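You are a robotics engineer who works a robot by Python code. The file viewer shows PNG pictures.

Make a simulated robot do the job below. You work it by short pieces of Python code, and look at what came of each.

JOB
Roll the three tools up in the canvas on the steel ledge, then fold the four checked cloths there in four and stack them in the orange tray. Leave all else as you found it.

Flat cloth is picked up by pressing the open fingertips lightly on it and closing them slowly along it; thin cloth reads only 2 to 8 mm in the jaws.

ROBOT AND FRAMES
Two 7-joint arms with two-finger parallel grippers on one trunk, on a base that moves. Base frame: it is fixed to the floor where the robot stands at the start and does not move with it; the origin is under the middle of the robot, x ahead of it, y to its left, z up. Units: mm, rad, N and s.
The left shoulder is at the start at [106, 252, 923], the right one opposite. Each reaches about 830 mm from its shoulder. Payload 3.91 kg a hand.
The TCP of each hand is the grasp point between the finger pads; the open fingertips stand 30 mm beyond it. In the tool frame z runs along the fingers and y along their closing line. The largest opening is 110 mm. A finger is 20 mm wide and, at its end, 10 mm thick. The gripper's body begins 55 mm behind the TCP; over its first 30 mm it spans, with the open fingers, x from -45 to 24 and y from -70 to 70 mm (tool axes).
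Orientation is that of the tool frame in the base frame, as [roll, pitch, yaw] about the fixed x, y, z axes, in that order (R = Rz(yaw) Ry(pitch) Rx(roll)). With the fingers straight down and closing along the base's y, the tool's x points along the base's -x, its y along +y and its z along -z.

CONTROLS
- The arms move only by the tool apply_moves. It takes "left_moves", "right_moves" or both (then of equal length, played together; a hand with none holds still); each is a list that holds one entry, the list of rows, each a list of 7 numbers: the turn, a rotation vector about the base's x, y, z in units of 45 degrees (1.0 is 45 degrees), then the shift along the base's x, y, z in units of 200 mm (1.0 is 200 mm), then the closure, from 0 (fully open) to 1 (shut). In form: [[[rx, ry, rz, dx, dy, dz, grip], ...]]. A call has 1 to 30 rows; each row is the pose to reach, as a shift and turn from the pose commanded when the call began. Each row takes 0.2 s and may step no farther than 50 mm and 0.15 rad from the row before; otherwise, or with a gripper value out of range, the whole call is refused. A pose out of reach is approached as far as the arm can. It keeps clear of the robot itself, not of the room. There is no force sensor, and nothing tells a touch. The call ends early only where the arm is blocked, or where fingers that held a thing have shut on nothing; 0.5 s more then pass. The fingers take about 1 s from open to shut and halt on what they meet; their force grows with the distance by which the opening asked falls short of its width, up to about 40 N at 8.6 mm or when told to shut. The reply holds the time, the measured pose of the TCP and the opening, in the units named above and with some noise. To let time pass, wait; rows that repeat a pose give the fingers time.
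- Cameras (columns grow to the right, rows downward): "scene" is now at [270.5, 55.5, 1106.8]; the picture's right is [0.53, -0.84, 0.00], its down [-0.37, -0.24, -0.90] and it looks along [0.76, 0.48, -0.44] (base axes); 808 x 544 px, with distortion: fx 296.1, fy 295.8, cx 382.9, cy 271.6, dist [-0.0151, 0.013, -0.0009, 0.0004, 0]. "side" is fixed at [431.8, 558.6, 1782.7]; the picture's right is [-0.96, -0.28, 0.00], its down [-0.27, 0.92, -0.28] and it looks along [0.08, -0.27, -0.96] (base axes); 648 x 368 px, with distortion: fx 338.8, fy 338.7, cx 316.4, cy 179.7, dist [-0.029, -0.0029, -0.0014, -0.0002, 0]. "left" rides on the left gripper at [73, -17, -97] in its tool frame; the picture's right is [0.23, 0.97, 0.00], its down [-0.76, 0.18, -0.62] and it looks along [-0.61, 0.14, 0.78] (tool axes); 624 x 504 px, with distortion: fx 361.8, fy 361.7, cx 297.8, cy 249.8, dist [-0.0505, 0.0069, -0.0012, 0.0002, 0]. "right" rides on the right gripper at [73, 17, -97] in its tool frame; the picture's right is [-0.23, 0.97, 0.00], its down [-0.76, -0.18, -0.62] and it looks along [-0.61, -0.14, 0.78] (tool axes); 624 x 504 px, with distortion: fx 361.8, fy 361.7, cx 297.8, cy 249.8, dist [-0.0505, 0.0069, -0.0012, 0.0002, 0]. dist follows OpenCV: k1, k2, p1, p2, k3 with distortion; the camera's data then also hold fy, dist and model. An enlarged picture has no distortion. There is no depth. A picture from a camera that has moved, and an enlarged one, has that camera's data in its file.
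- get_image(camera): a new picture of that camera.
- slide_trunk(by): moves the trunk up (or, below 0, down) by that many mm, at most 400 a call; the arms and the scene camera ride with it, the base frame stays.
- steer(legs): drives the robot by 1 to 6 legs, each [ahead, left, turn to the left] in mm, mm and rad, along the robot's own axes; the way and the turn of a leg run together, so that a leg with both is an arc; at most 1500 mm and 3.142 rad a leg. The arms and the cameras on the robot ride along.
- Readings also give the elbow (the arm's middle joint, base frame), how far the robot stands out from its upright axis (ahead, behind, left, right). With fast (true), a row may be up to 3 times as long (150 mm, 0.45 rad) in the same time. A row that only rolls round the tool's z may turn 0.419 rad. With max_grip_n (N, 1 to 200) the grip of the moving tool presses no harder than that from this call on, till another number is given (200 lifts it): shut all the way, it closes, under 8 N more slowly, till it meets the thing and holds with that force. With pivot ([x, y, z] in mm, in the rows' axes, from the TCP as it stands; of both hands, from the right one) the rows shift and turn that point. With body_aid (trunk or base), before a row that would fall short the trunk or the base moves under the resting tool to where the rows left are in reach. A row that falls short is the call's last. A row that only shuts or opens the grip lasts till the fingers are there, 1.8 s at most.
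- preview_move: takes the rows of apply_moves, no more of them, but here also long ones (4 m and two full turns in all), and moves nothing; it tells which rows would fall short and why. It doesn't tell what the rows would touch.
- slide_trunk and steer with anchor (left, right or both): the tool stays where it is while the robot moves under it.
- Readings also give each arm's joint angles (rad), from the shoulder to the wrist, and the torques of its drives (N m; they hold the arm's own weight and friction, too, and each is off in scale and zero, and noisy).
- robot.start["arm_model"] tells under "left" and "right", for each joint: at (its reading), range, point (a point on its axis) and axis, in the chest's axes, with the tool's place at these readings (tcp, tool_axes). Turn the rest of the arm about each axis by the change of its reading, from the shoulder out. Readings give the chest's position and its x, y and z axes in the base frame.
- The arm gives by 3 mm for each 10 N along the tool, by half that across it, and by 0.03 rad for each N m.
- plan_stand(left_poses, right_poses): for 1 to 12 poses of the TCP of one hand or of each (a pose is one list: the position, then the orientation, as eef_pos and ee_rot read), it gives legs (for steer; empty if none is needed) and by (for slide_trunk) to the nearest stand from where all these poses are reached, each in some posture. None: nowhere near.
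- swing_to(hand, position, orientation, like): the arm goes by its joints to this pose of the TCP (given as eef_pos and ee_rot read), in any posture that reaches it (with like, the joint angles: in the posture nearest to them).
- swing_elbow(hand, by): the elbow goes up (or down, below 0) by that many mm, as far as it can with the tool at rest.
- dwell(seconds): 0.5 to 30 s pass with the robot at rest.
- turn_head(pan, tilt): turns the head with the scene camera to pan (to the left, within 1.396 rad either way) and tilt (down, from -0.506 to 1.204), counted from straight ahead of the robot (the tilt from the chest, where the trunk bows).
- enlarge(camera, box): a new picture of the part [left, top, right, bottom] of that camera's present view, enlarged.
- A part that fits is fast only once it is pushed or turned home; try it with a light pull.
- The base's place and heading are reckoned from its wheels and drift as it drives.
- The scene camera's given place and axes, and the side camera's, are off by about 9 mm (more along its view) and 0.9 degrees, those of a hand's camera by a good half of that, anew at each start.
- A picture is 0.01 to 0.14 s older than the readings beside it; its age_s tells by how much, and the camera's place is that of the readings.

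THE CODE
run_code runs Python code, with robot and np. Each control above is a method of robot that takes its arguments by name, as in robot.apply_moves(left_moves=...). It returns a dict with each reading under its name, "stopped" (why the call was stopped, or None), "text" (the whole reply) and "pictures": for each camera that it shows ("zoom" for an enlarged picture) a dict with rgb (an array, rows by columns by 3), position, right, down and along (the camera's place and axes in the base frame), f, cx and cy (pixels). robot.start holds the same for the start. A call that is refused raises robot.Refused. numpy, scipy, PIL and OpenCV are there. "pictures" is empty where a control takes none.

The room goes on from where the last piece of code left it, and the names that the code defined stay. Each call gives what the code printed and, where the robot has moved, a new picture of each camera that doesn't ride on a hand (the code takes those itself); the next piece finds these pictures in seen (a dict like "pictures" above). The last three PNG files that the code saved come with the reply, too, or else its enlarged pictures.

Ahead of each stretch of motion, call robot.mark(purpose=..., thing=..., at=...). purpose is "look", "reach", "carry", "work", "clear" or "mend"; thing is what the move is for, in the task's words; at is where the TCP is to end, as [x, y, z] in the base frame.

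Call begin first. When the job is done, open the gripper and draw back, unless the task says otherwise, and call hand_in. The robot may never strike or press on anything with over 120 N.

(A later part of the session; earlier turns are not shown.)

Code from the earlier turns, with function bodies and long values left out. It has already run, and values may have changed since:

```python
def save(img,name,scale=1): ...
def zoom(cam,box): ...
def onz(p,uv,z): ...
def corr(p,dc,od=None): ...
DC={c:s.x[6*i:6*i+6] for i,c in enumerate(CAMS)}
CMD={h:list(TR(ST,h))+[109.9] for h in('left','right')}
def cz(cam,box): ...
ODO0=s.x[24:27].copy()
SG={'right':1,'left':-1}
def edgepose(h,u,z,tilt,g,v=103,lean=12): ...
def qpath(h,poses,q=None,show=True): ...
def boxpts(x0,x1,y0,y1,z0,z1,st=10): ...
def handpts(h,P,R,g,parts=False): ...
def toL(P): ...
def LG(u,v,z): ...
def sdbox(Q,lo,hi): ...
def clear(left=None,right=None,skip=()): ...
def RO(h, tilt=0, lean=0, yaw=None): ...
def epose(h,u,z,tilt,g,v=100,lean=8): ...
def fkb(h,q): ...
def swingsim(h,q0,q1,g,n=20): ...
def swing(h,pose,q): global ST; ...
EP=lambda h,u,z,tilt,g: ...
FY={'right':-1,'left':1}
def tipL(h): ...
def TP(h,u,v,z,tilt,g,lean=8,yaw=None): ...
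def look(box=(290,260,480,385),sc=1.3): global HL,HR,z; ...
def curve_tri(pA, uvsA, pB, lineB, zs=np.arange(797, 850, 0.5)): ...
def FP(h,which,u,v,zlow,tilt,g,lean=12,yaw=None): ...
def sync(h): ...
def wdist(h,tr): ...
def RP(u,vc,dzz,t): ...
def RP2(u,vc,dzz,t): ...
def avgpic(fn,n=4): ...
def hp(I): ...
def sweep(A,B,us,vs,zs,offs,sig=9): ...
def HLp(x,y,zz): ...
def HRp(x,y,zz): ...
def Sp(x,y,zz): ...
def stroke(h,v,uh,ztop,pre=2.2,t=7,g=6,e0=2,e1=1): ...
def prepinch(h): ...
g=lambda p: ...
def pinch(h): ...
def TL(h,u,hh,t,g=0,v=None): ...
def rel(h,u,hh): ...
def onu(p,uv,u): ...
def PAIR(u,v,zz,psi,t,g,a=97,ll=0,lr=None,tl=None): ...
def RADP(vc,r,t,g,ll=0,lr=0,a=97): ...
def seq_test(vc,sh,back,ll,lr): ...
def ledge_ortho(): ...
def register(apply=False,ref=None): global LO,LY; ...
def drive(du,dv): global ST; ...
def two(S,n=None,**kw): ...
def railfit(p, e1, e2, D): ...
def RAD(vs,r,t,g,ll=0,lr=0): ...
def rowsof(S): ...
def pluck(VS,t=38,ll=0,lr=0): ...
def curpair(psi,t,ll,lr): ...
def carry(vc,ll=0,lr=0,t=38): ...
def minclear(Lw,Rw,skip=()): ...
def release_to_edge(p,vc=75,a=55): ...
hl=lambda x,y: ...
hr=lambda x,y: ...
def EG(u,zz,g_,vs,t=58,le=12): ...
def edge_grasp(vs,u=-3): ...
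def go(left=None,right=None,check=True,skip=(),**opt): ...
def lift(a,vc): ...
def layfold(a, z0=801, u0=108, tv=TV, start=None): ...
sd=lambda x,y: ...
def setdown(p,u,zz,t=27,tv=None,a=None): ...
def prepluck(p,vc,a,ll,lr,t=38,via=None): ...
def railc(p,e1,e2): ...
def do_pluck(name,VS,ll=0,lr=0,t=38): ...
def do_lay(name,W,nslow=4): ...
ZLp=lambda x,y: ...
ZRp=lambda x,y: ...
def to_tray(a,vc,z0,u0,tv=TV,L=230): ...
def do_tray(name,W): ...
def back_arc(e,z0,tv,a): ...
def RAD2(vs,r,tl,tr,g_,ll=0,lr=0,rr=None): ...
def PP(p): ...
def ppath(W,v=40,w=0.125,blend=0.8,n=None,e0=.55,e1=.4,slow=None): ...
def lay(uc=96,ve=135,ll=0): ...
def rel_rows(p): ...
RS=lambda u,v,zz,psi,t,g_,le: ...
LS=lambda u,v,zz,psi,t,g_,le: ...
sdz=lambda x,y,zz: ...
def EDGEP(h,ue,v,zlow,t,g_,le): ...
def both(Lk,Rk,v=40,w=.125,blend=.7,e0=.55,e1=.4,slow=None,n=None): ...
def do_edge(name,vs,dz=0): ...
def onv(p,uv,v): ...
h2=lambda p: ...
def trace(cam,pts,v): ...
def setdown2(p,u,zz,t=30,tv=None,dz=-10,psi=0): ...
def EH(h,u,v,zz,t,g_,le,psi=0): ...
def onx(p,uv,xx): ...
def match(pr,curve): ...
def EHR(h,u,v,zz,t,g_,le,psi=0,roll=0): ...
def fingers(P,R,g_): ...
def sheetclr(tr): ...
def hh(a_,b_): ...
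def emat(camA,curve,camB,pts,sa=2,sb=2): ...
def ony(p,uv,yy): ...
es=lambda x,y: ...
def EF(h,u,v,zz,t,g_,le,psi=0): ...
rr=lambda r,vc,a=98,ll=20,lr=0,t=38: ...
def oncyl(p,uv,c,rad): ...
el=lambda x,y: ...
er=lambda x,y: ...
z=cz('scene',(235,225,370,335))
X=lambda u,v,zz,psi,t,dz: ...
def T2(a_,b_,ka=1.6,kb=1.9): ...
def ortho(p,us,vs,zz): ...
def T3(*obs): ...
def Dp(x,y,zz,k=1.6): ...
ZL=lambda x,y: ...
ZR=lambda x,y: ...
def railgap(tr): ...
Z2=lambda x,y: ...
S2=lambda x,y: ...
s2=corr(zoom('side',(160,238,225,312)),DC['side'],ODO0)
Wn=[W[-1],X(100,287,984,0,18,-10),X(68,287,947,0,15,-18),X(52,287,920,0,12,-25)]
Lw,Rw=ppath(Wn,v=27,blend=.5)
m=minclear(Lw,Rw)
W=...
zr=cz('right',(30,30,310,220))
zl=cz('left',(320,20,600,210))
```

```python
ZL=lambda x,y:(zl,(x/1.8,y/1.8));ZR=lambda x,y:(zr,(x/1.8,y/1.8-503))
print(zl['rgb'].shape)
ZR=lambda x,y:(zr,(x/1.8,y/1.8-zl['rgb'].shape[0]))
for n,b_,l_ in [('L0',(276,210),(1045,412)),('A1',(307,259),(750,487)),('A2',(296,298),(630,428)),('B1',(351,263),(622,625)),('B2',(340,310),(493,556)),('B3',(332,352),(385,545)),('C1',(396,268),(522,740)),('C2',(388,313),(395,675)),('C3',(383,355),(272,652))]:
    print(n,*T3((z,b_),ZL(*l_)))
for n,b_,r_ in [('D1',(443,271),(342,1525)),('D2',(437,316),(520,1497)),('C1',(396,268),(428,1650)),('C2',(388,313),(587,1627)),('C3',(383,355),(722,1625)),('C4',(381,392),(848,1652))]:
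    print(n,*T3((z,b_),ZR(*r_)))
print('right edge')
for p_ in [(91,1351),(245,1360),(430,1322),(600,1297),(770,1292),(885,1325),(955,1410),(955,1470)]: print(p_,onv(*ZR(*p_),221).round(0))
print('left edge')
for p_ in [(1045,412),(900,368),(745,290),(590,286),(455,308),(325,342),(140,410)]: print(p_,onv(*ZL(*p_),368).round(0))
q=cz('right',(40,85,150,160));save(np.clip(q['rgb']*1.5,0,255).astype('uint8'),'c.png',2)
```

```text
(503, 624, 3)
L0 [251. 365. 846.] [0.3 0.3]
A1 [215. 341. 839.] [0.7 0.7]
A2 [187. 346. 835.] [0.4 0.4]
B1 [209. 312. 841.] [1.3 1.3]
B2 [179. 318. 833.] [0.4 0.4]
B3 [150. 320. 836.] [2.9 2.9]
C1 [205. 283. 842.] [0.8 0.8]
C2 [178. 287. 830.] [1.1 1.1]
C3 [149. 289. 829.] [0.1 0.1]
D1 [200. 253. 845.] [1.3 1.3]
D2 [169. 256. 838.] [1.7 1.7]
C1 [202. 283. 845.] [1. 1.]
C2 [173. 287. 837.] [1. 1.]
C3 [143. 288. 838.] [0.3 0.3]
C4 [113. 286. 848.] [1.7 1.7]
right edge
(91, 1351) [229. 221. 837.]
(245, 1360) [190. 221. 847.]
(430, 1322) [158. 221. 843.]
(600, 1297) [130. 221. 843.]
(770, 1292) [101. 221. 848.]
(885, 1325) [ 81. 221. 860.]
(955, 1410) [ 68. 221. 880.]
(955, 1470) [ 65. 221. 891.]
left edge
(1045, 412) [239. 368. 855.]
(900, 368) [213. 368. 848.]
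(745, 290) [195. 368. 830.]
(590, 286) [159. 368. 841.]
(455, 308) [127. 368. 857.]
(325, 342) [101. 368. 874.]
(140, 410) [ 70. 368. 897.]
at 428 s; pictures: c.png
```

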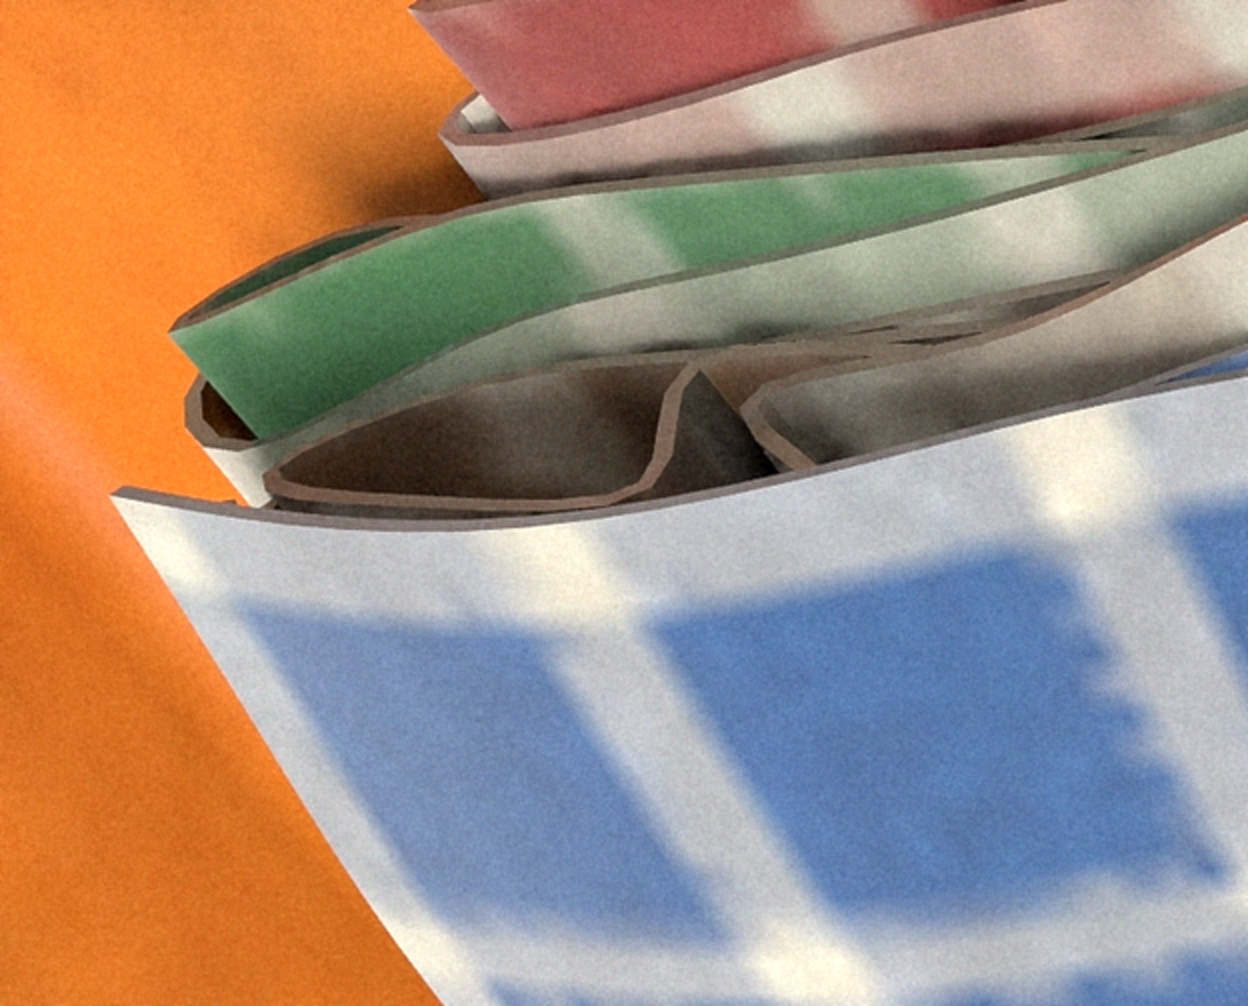

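```python
Wn=[W[-1],X(88,290,932,-4,10,-26),X(123,293,938,-7,8,-25),X(157,295,931,-7,7,-22),X(181,296,915,-7,6,-18)]
Lw,Rw=ppath(Wn,v=30,blend=.5);print(len(Lw),wdist('left',Lw),wdist('right',Rw));m=minclear(Lw,Rw)
print(railgap(Lw),railgap(Rw))
robot.mark(purpose='work',thing='blue checked cloth, second fold',at=[float(x) for x in Rw[-1][0]])
if m>8 and min(railgap(Lw)+railgap(Rw))>15: r=go(Lw,Rw,check=False);W=Wn
look((290,230,410,335))
zr=cz('right',(120,30,420,230));zl=cz('left',(180,30,480,230));save(np.vstack([zl['rgb'],zr['rgb']]),'c.png',1.8)
```

```text
7 [321. 348. 377. 405. 432. 452. 462.] [382. 401. 422. 445. 469. 487. 496.]
clearance: {'hh': (45.4, 6)}
[171, 141, 109, 80, 54, 37, 30] [180, 157, 132, 107, 82, 66, 59]
PREVIEW every row is in reach
t=430.2 left pos [715.5 698.1 952.3] err [-0.57 -0.05 -0.88] rot err [-0.4 -0.1 -0.2] gap 2.6 q [ 2.04  0.63 -1.85  1.73  1.66 -1.1  -0.63] elbow [518.1, 980.1, 1207.2] F [ 1.6  5.8 29.7]
t=430.2 right pos [709.2 585.1 935. ] err [-0.43  1.24 -0.18] rot err [ 0.4 -0.2  0.1] gap 2.6 q [ 1.6   0.23 -1.33  1.57  1.17 -1.49 -0.2 ] elbow [585.9, 256.0, 1083.0] F [ 4.8 -5.1 31.4]
at 430 s; pictures: scene, side, a.png, b.png, c.png
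```

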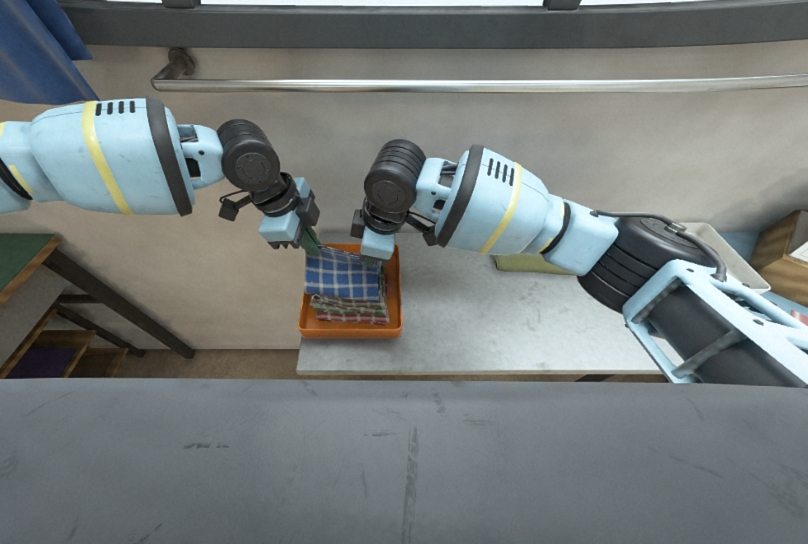

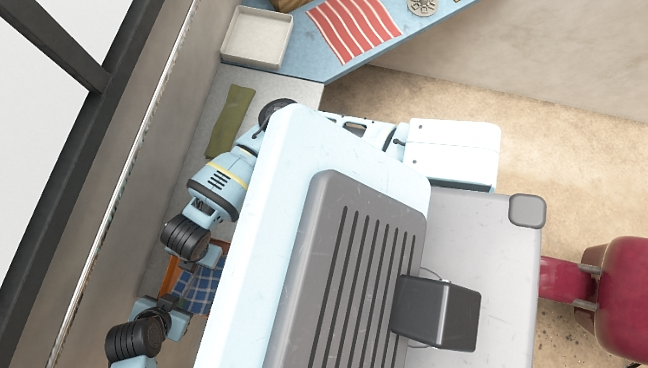

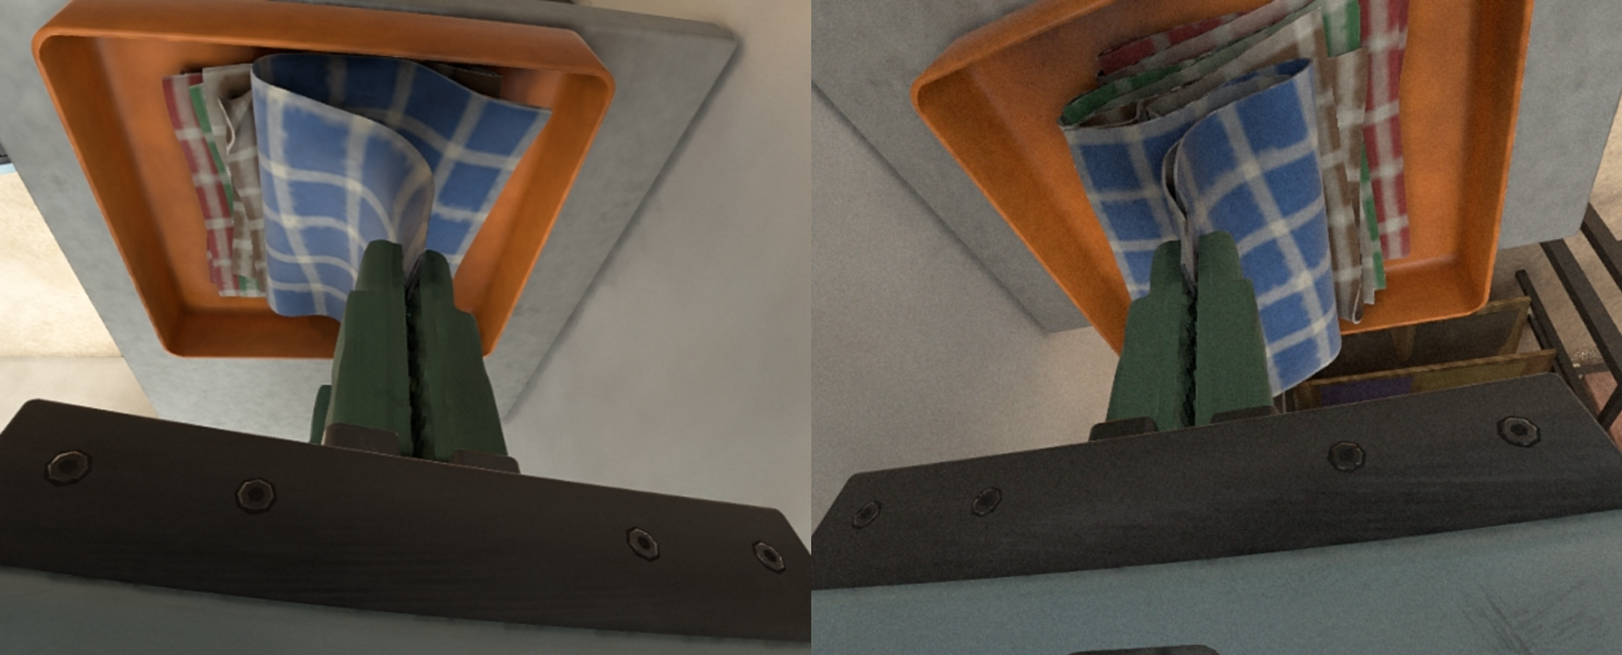

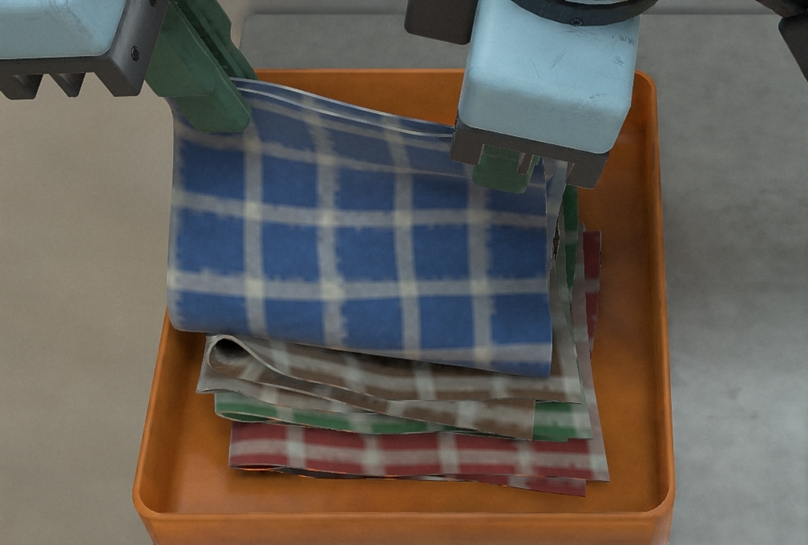

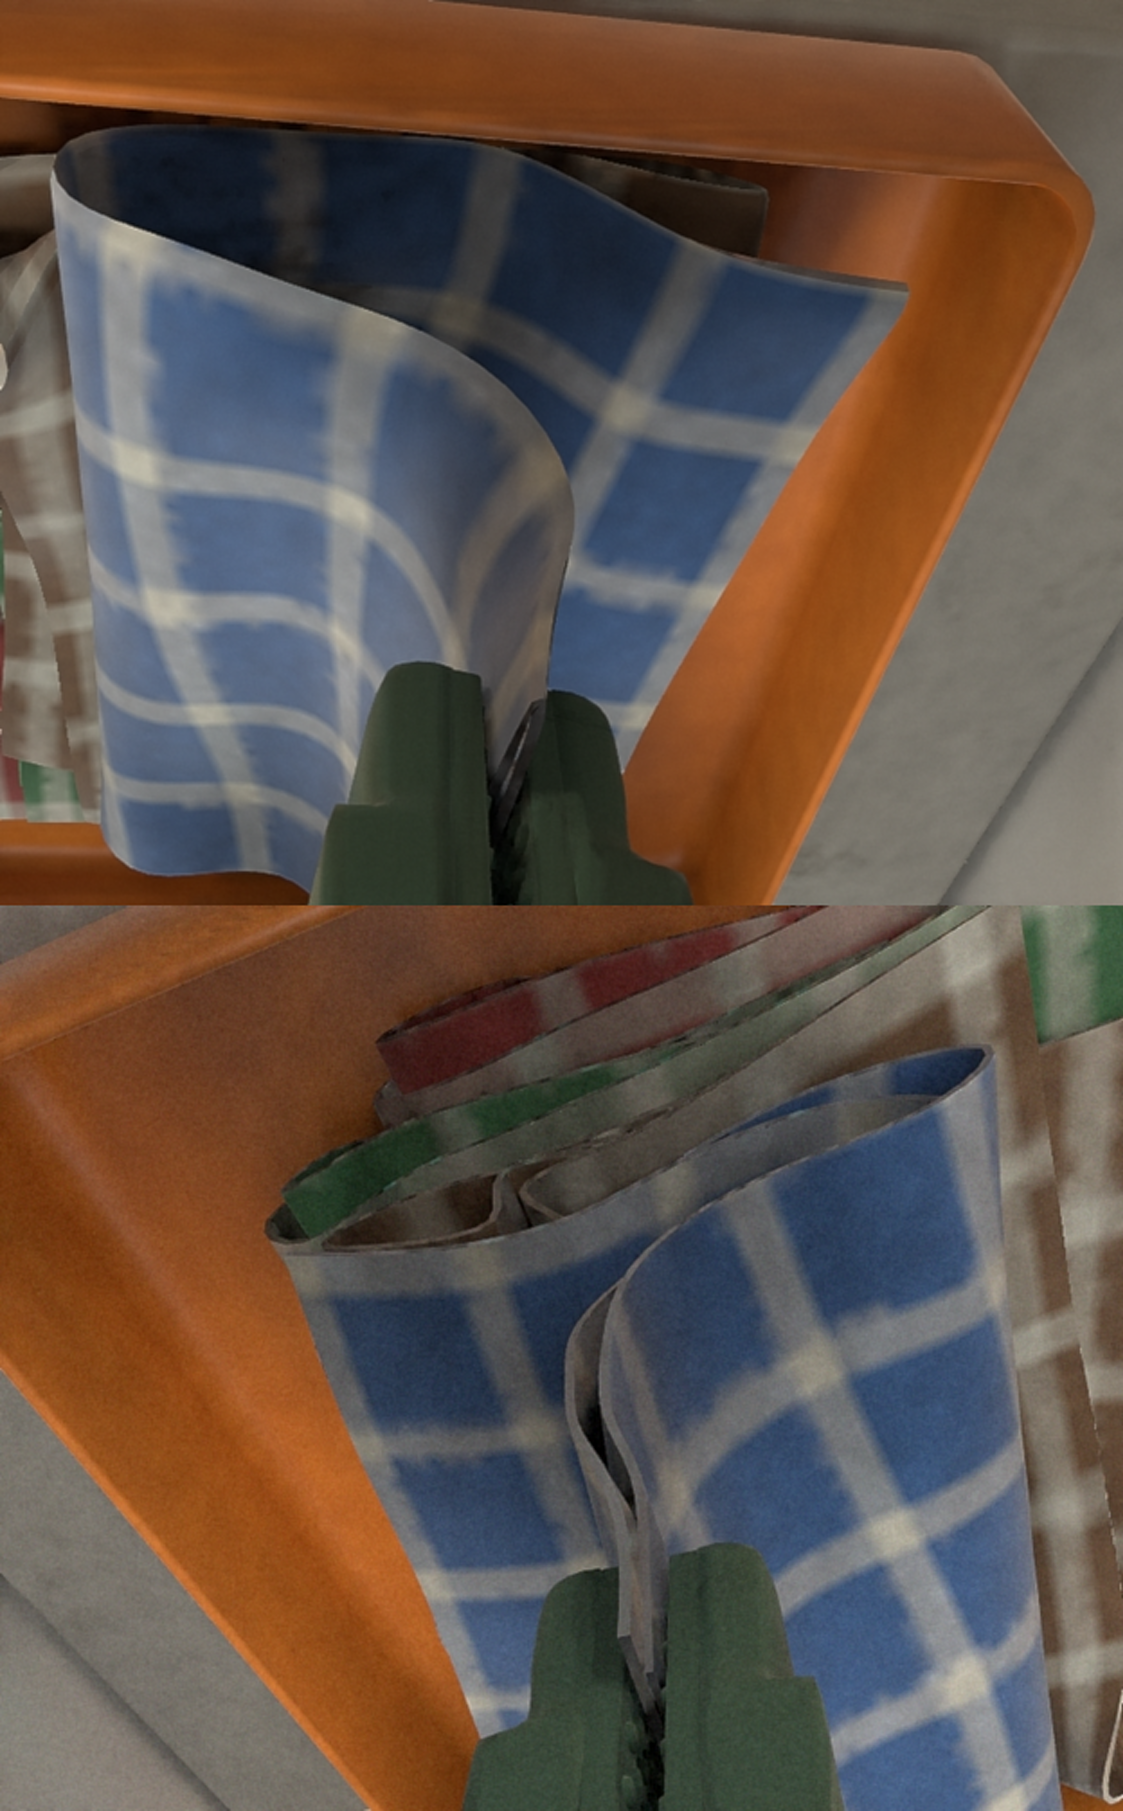

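```python
ZL=lambda x,y:(zl,(x/1.8,y/1.8));ZR=lambda x,y:(zr,(x/1.8,y/1.8-503))
for n,b_,o_ in [('Lapex',(176,326),ZL(54,175)),('L5',(172,277),ZL(125,238)),('A5',(255,288),ZL(135,468)),('A6',(253,211),ZL(347,510)),('B5',(332,289),ZL(172,610)),('C5',(407,288),ZR(895,1532)),('D5',(481,286),ZR(820,1370)),('D4',(484,354),ZR(990,1288)),('Rapex',(549,376),ZR(992,1052)),('D6',(479,215),ZR(675,1500)),('R5',(549,286),ZR(740,1188))]:
    print(n,*T3((z,b_),o_))
print('lower half', *T3(ZL(630,412),ZR(0,0)) if 0 else '')
for n,l_,r_ in [('A0',(775,445),(455,1715)),('B0',(690,595),(435,1587))]:
    pass
print('left edge');
for p_ in [(908,288),(700,240),(500,148),(297,132),(90,135)]: print(p_,[onv(*ZL(*p_),v).round(0) for v in (365,372)])
print('right edge')
for p_ in [(275,1243),(470,1245),(650,1175),(865,1075)]: print(p_,[onv(*ZR(*p_),v).round(0) for v in (220,225)])
print('cols', [ (n,toL(onz(*ZL(*p_),zz))[0].round(0)) for n,p_,zz in [('A0',(790,448),843),('A1',(628,412),840),('B0',(700,597),842)]],[ (n,toL(onz(*ZR(*p_),zz))[0].round(0)) for n,p_,zz in [('D0',(365,1443),840),('D1',(530,1432),845),('C0',(425,1587),840)]])
print(tipL('left'),tipL('right'))
```

```text
Lapex [137. 372. 853.] [0. 0.]
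L5 [148. 372. 870.] [1.1 1.1]
A5 [146. 340. 866.] [0.3 0.3]
A6 [174. 343. 876.] [0.7 0.7]
B5 [149. 311. 860.] [0.2 0.2]
C5 [155. 283. 851.] [0.3 0.3]
D5 [159. 255. 847.] [0.1 0.1]
D4 [134. 254. 838.] [1.2 1.2]
Rapex [129. 228. 828.] [0.5 0.5]
D6 [180. 255. 867.] [0.3 0.3]
R5 [163. 228. 843.] [0.6 0.6]
lower half
left edge
(908, 288) [array([250., 365., 849.]), array([243., 372., 864.])]
(700, 240) [array([222., 365., 840.]), array([217., 372., 856.])]
(500, 148) [array([196., 365., 817.]), array([193., 372., 834.])]
(297, 132) [array([166., 365., 818.]), array([166., 372., 835.])]
(90, 135) [array([138., 365., 825.]), array([140., 372., 842.])]
right edge
(275, 1243) [array([232., 220., 831.]), array([239., 225., 819.])]
(470, 1245) [array([197., 220., 852.]), array([201., 225., 841.])]
(650, 1175) [array([172., 220., 849.]), array([175., 225., 838.])]
(865, 1075) [array([145., 220., 842.]), array([145., 225., 830.])]
cols [('A0', array([244., 336., 843.])), ('A1', array([218., 338., 840.])), ('B0', array([238., 305., 842.]))] [('D0', array([233., 250., 840.])), ('D1', array([204., 253., 845.])), ('C0', array([238., 280., 840.]))]
[187.22 346.62 924.  ] [174.78 245.38 906.  ]
at 430 s; pictures: none, as the robot has not moved
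```

```python
Y=lambda u,v,zz,psi,t,dz,a_:[u,v,zz,psi,t,0,a_,12,12,0,dz]
Wn=[W[-1],Y(160,296,918,-14,8,-32,48.7),Y(189,294,904,-13,8,-32,48.7),Y(208,292,879,-9,5,-21,50),Y(216,291,863,-7,0,-7,51)]
Lw,Rw=ppath(Wn,v=20,blend=.35,slow=[1.3,1,1,1]);print(len(Lw),wdist('left',Lw),wdist('right',Rw));m=minclear(Lw,Rw)
print(railgap(Lw),railgap(Rw));print([toL(P_+30*R_[:,2])[0][[0,2]].round(0).tolist() for P_,R_,g_ in Rw])
robot.mark(purpose='work',thing='blue checked cloth, second fold',at=[float(x) for x in Rw[-1][0]])
if m>8 and min(railgap(Lw)+railgap(Rw))>15: r=go(Lw,Rw,check=False);W=Wn
look((290,230,410,335))
zr=cz('right',(170,80,520,320));zl=cz('left',(100,80,450,320));save(np.vstack([zl['rgb'],zr['rgb']]),'c.png',1.8)
```

```text
8 [457. 448. 454. 471. 486. 502. 519. 527.] [487. 472. 476. 492. 508. 526. 542. 550.]
clearance: {'hh': (43.0, 7)}
[34, 41, 36, 24, 20, 21, 24, 27] [70, 89, 89, 76, 65, 56, 47, 44]
[[167.0, 905.0], [154.0, 903.0], [159.0, 897.0], [176.0, 889.0], [189.0, 879.0], [200.0, 868.0], [207.0, 862.0], [210.0, 860.0]]
PREVIEW every row is in reach
t=432.5 left pos [753.9 695.3 896.1] err [-0.48  0.    0.26] rot err [-0.1 -0.3 -0.1] gap 2.6 q [ 1.91  0.49 -1.85  1.41  1.75 -1.12 -0.82] elbow [542.0, 939.2, 1171.0] F [ 3.   3.8 28.6]
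t=432.5 right pos [748.  581.5 889.6] err [0.05 0.5  0.76] rot err [ 0.1 -0.2 -0. ] gap 2.6 q [ 1.57  0.17 -1.33  1.27  1.25 -1.42 -0.41] elbow [583.1, 278.8, 1071.8] F [ 9.1 -1.2 31.4]
at 432 s; pictures: scene, side, a.png, b.png, c.png
```

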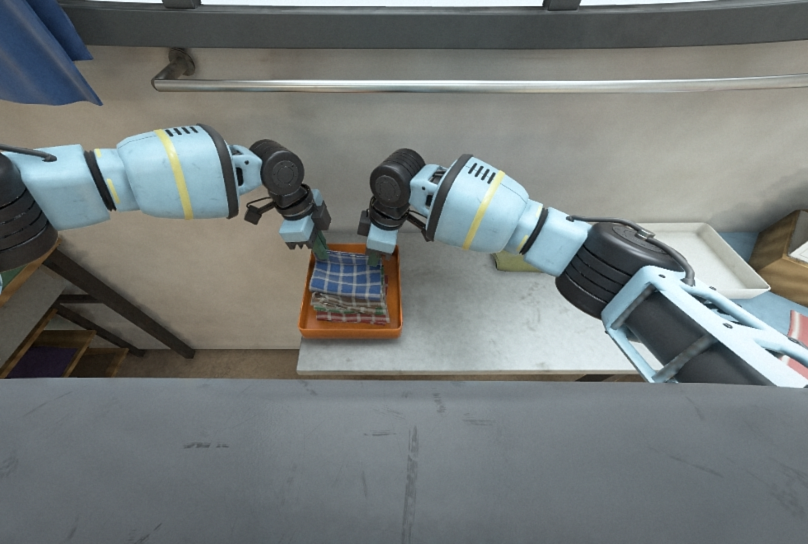

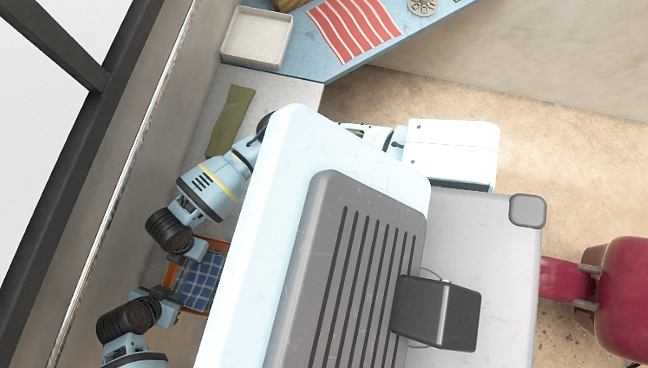

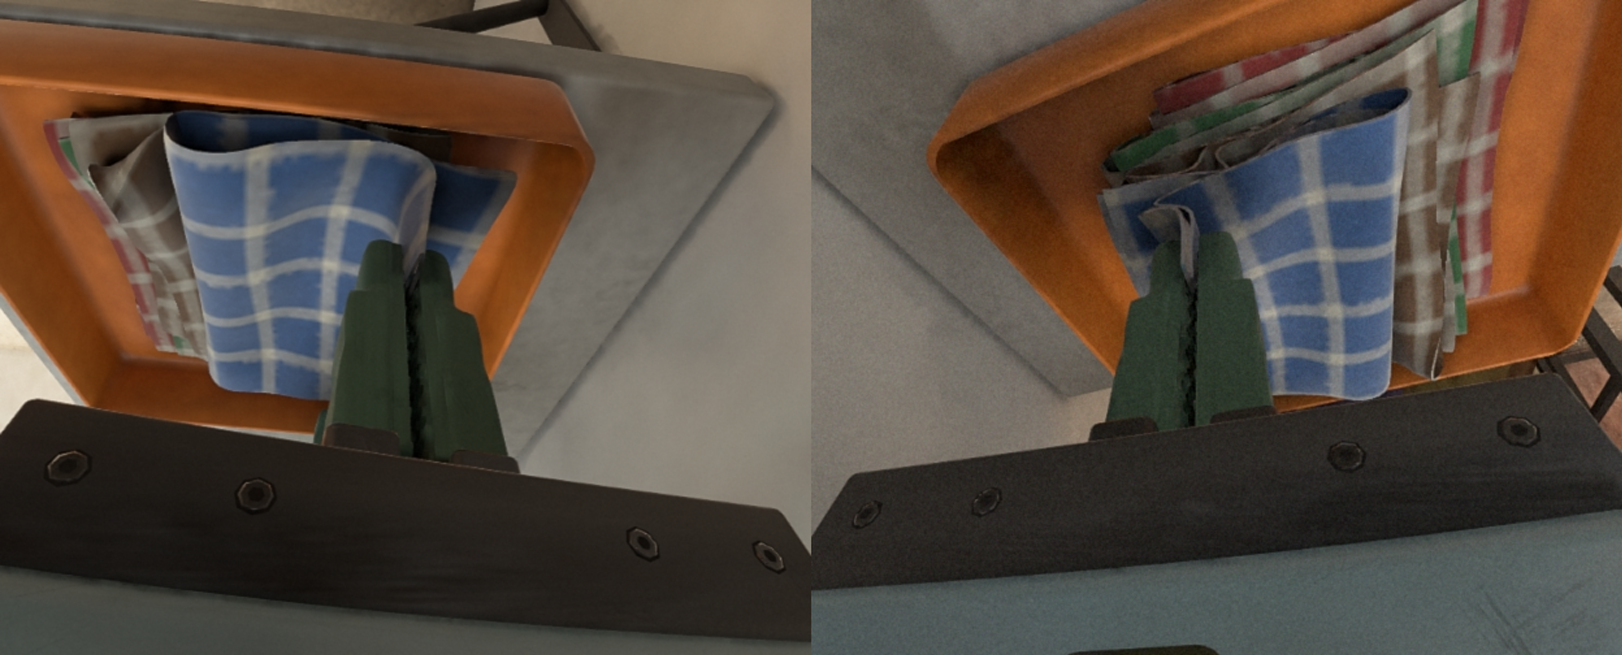

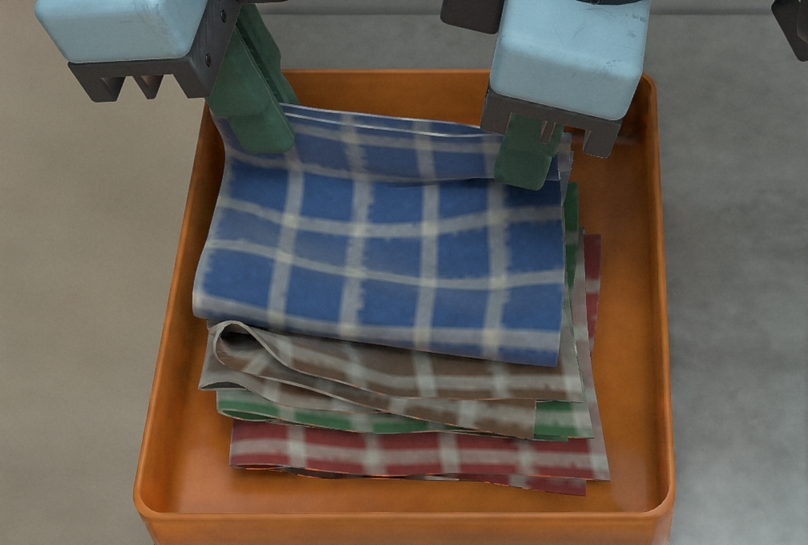

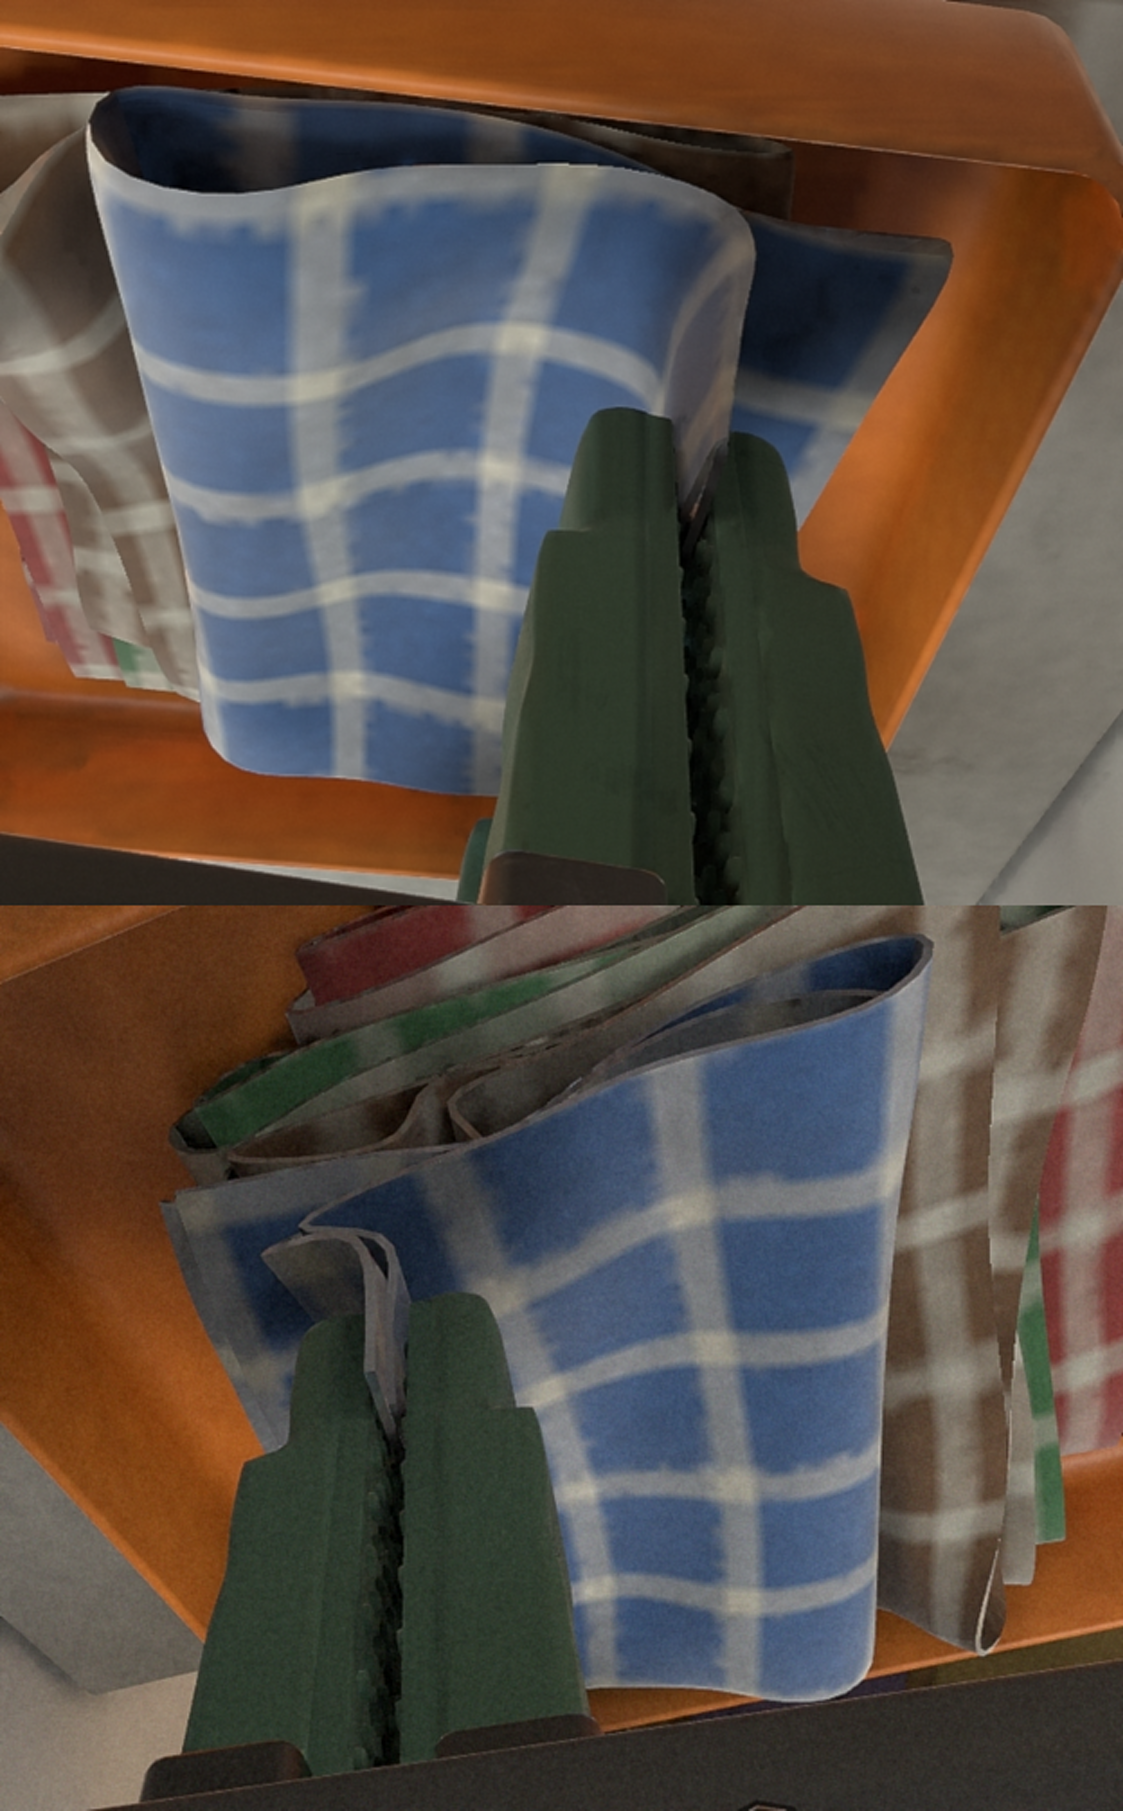

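```python
ZL=lambda x,y:(zl,(x/1.8,y/1.8));ZR=lambda x,y:(zr,(x/1.8,y/1.8-503))
for n,b_,o_ in [('Lapex',(194,311),ZL(88,135)),('A5',(285,257),ZL(318,388)),('A6',(291,219),ZL(522,343)),('B6',(359,230),ZL(497,468)),('L6',(219,203),ZL(572,168)),('D5',(499,283),ZR(692,1212)),('D6',(498,217),ZR(505,1300)),('C6',(430,225),ZR(545,1395)),('R6',(559,214),ZR(435,1165)),('R7',(559,181),ZR(300,1228)),('Rapex',(558,365),ZR(930,945)),('Rlow',(570,137),ZR(163,1203))]:
    print(n,*T3((z,b_),o_))
print([onv(*ZL(950,250),v).round(0) for v in (362,367)],[onv(*ZL(745,222),v).round(0) for v in (362,367)],[onv(*ZR(163,1203),v).round(0) for v in (218,223)])
print(tipL('left'),tipL('right'),FY,SG)
for h in SG:
    print(h,[toL(CMD[h][0]+CMD[h][1]@np.array([0,s_*FY[h]*10,30]))[0].round(0) for s_ in (1,-1)])
```

```text
Lapex [150. 368. 845.] [0.6 0.6]
A5 [174. 334. 847.] [0.1 0.1]
A6 [201. 337. 835.] [0.5 0.5]
B6 [198. 308. 832.] [0.5 0.5]
L6 [206. 367. 839.] [0.5 0.5]
D5 [169. 248. 834.] [0.1 0.1]
D6 [198. 249. 841.] [0.3 0.3]
C6 [199. 278. 833.] [0.8 0.8]
R6 [200. 224. 841.] [0.2 0.2]
R7 [219. 224. 841.] [1.7 1.7]
Rapex [135. 224. 828.] [0.7 0.7]
Rlow [237. 217. 842.] [2.7 2.7]
[array([256., 362., 838.]), array([253., 367., 846.])] [array([229., 362., 837.]), array([228., 367., 846.])] [array([237., 218., 837.]), array([241., 223., 828.])]
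[222.22 341.62 866.5 ] [209.78 240.38 859.5 ] {'right': -1, 'left': 1} {'right': 1, 'left': -1}
right [array([220., 239., 860.]), array([200., 242., 860.])]
left [array([232., 340., 866.]), array([212., 343., 866.])]
at 432 s; pictures: none, as the robot has not moved
```

```python
Lk=[EH('left',229,342,857,-3,0,12,-4),EH('left',234,342,849,-4,0,12,-3)]
Rk=[EH('right',224,240,854,-3,0,12,-4),EH('right',232,240,850,-4,0,12,-3)]
Lw,Rw=both(Lk,Rk,v=11,blend=.4);print(len(Lw),wdist('left',Lw),wdist('right',Rw));m=minclear(Lw,Rw);print(railgap(Lw),railgap(Rw))
robot.mark(purpose='work',thing='blue checked cloth, second fold',at=[float(x) for x in Rw[-1][0]])
if m>5 and min(railgap(Lw)+railgap(Rw))>15: r=go(Lw,Rw,check=False)
look((290,230,410,335))
zr=cz('right',(170,80,520,320));zl=cz('left',(100,80,450,320));save(np.vstack([zl['rgb'],zr['rgb']]),'c.png',1.5)
```

```text
4 [533. 542. 551. 554.] [558. 572. 584. 589.]
clearance: {'hh': (42.5, 2)}
[27, 30, 34, 37] [41, 38, 37, 37]
PREVIEW every row is in reach
t=433.6 left pos [767.3 696.4 878.4] err [-0.43 -0.09  0.13] rot err [ 0.1 -0.2 -0.2] gap 2.6 q [ 1.86  0.43 -1.84  1.26  1.81 -1.17 -0.85] elbow [550.1, 921.0, 1156.1] F [-0.7  6.6 32.3]
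t=433.6 right pos [772.1 583.1 879.4] err [-0.52  1.    0.13] rot err [ 0.2  0.  -0.2] gap 2.6 q [ 1.58  0.07 -1.31  1.02  1.33 -1.44 -0.64] elbow [583.9, 309.1, 1077.0] F [14.   1.8 30.1]
at 434 s; pictures: scene, side, a.png, b.png, c.png
```

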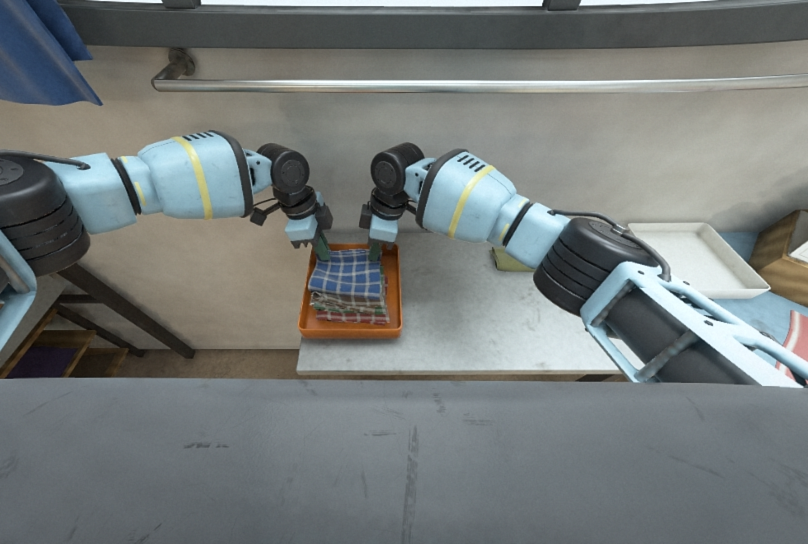

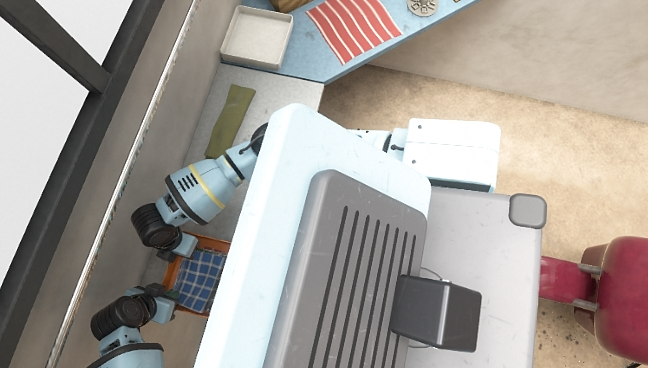

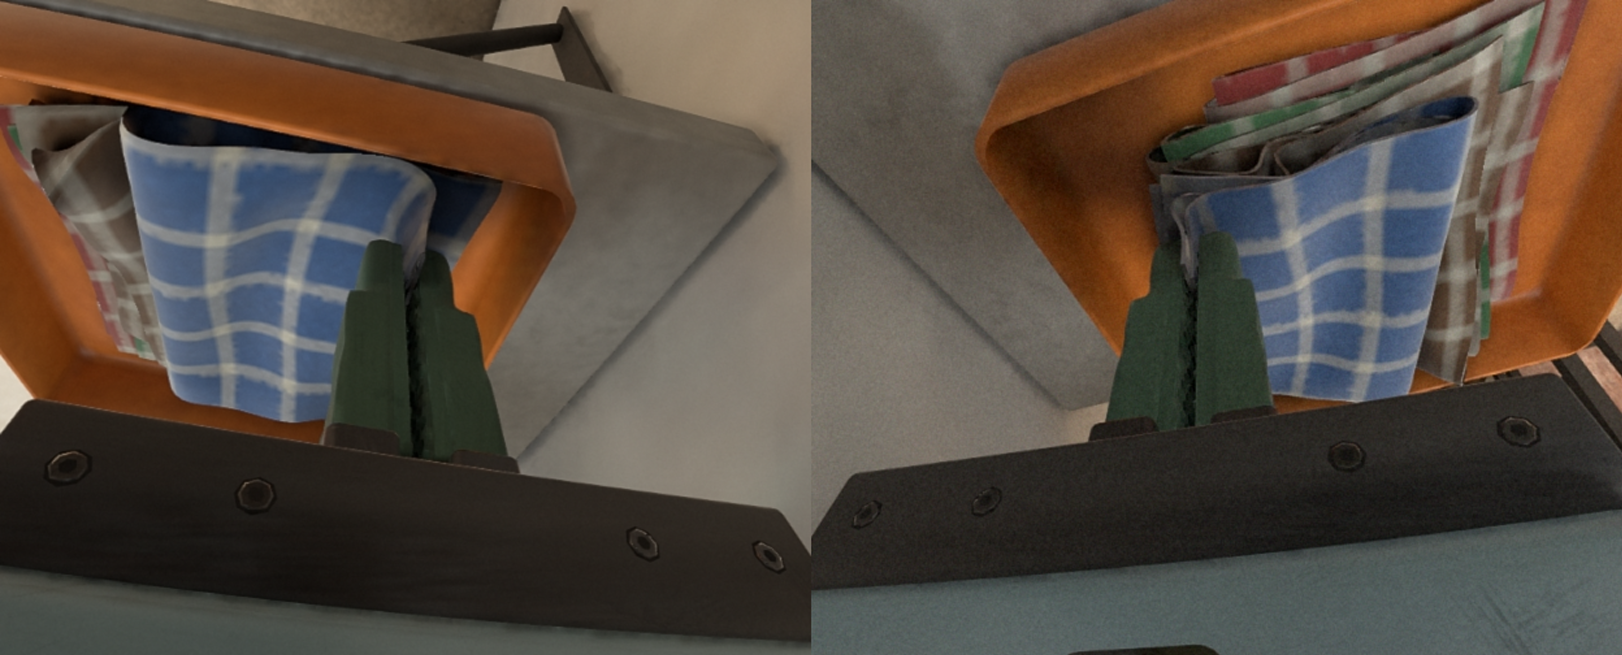

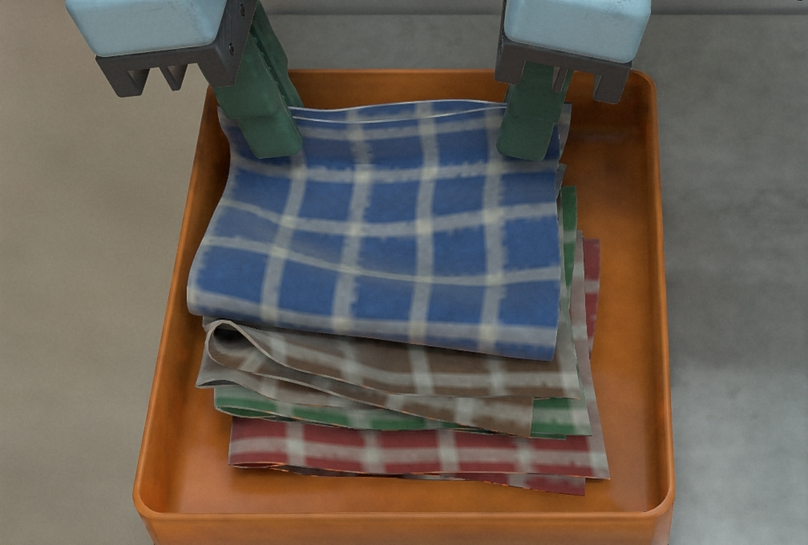

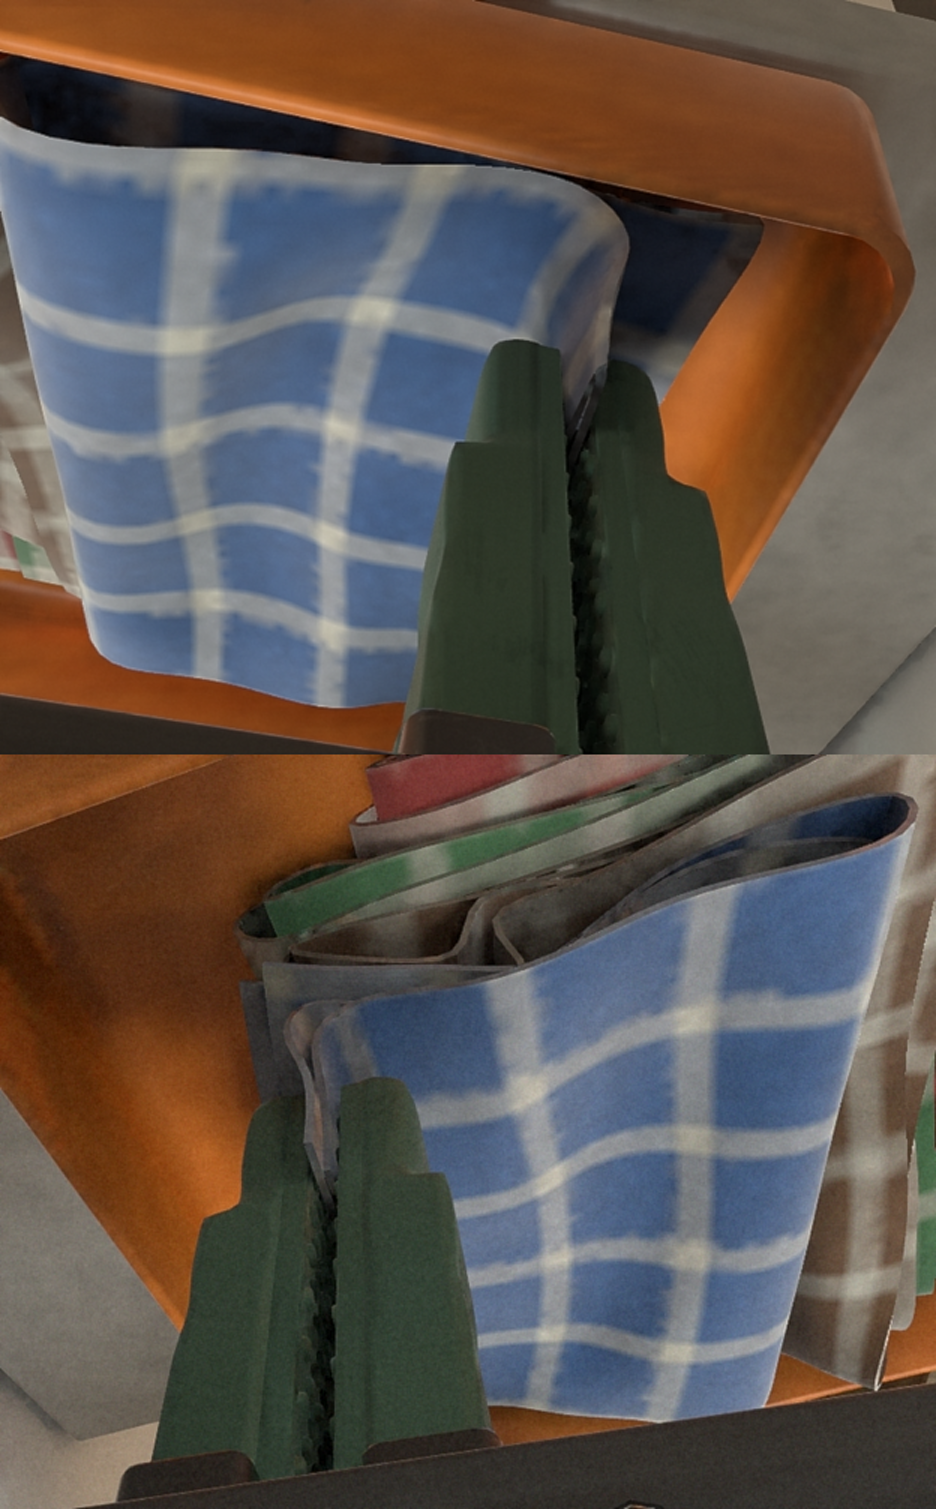

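```python
Lk=[EH('left',234,342,849,-3,12,12,-3),EH('left',236,342,850,0,26,12,-3),EH('left',243,343,857,5,28,12,-3),EH('left',243,347,880,15,30,12,-3),EH('left',230,356,905,25,32,12,-3)]
Rk=[EH('right',232,240,850,-3,12,12,-3),EH('right',234,240,851,0,26,12,-3),EH('right',241,239,857,5,28,12,-3),EH('right',241,235,880,15,30,12,-3),EH('right',228,226,905,25,32,12,-3)]
Lw,Rw=both(Lk,Rk,v=22,w=.11,blend=.3,slow=[3,2,1.4,1,1],e0=.9);print(len(Lw),wdist('left',Lw),wdist('right',Rw));m=minclear(Lw,Rw);print(railgap(Lw),railgap(Rw),[round(g_) for _,_,g_ in Rw])
robot.mark(purpose='clear',thing='blue checked cloth',at=[float(x) for x in Rw[-1][0]])
if m>5 and min(railgap(Lw)+railgap(Rw))>15: r=go(Lw,Rw,check=False)
look((290,230,410,335))
zr=cz('right',(250,0,600,240));zl=cz('left',(20,0,370,240));save(np.vstack([zl['rgb'],zr['rgb']]),'c.png',1.5)
```

```text
7 [556. 552. 540. 516. 488. 463. 450.] [590. 587. 576. 553. 527. 503. 492.]
clearance: {('right', 'fing', 'trayF'): (11.9, 1), ('left', 'fing', 'trayF'): (9.5, 1), 'hh': (42.5, 0)}
[36, 34, 30, 28, 36, 49, 57] [36, 35, 32, 32, 40, 55, 63] [14, 26, 28, 29, 31, 32, 32]
PREVIEW every row is in reach
t=435.6 left pos [762.2 710.5 937.8] err [-0.67  0.31 -0.56] rot err [-0.  -0.1  0.2] gap 30.7 q [ 2.03  0.66 -1.94  1.78  1.22 -0.87 -0.37] elbow [512.9, 988.0, 1201.9] F [-1.2  3.4 28.3]
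t=435.6 right pos [769.3 568.4 938.5] err [-0.31  0.53  0.14] rot err [ 0.  -0.1  0.1] gap 30.7 q [ 1.64  0.29 -1.42  1.59  0.92 -1.32 -0.28] elbow [586.0, 237.9, 1094.9] F [ 9.6  3.2 28.9]
at 436 s; pictures: scene, side, a.png, b.png, c.png
```

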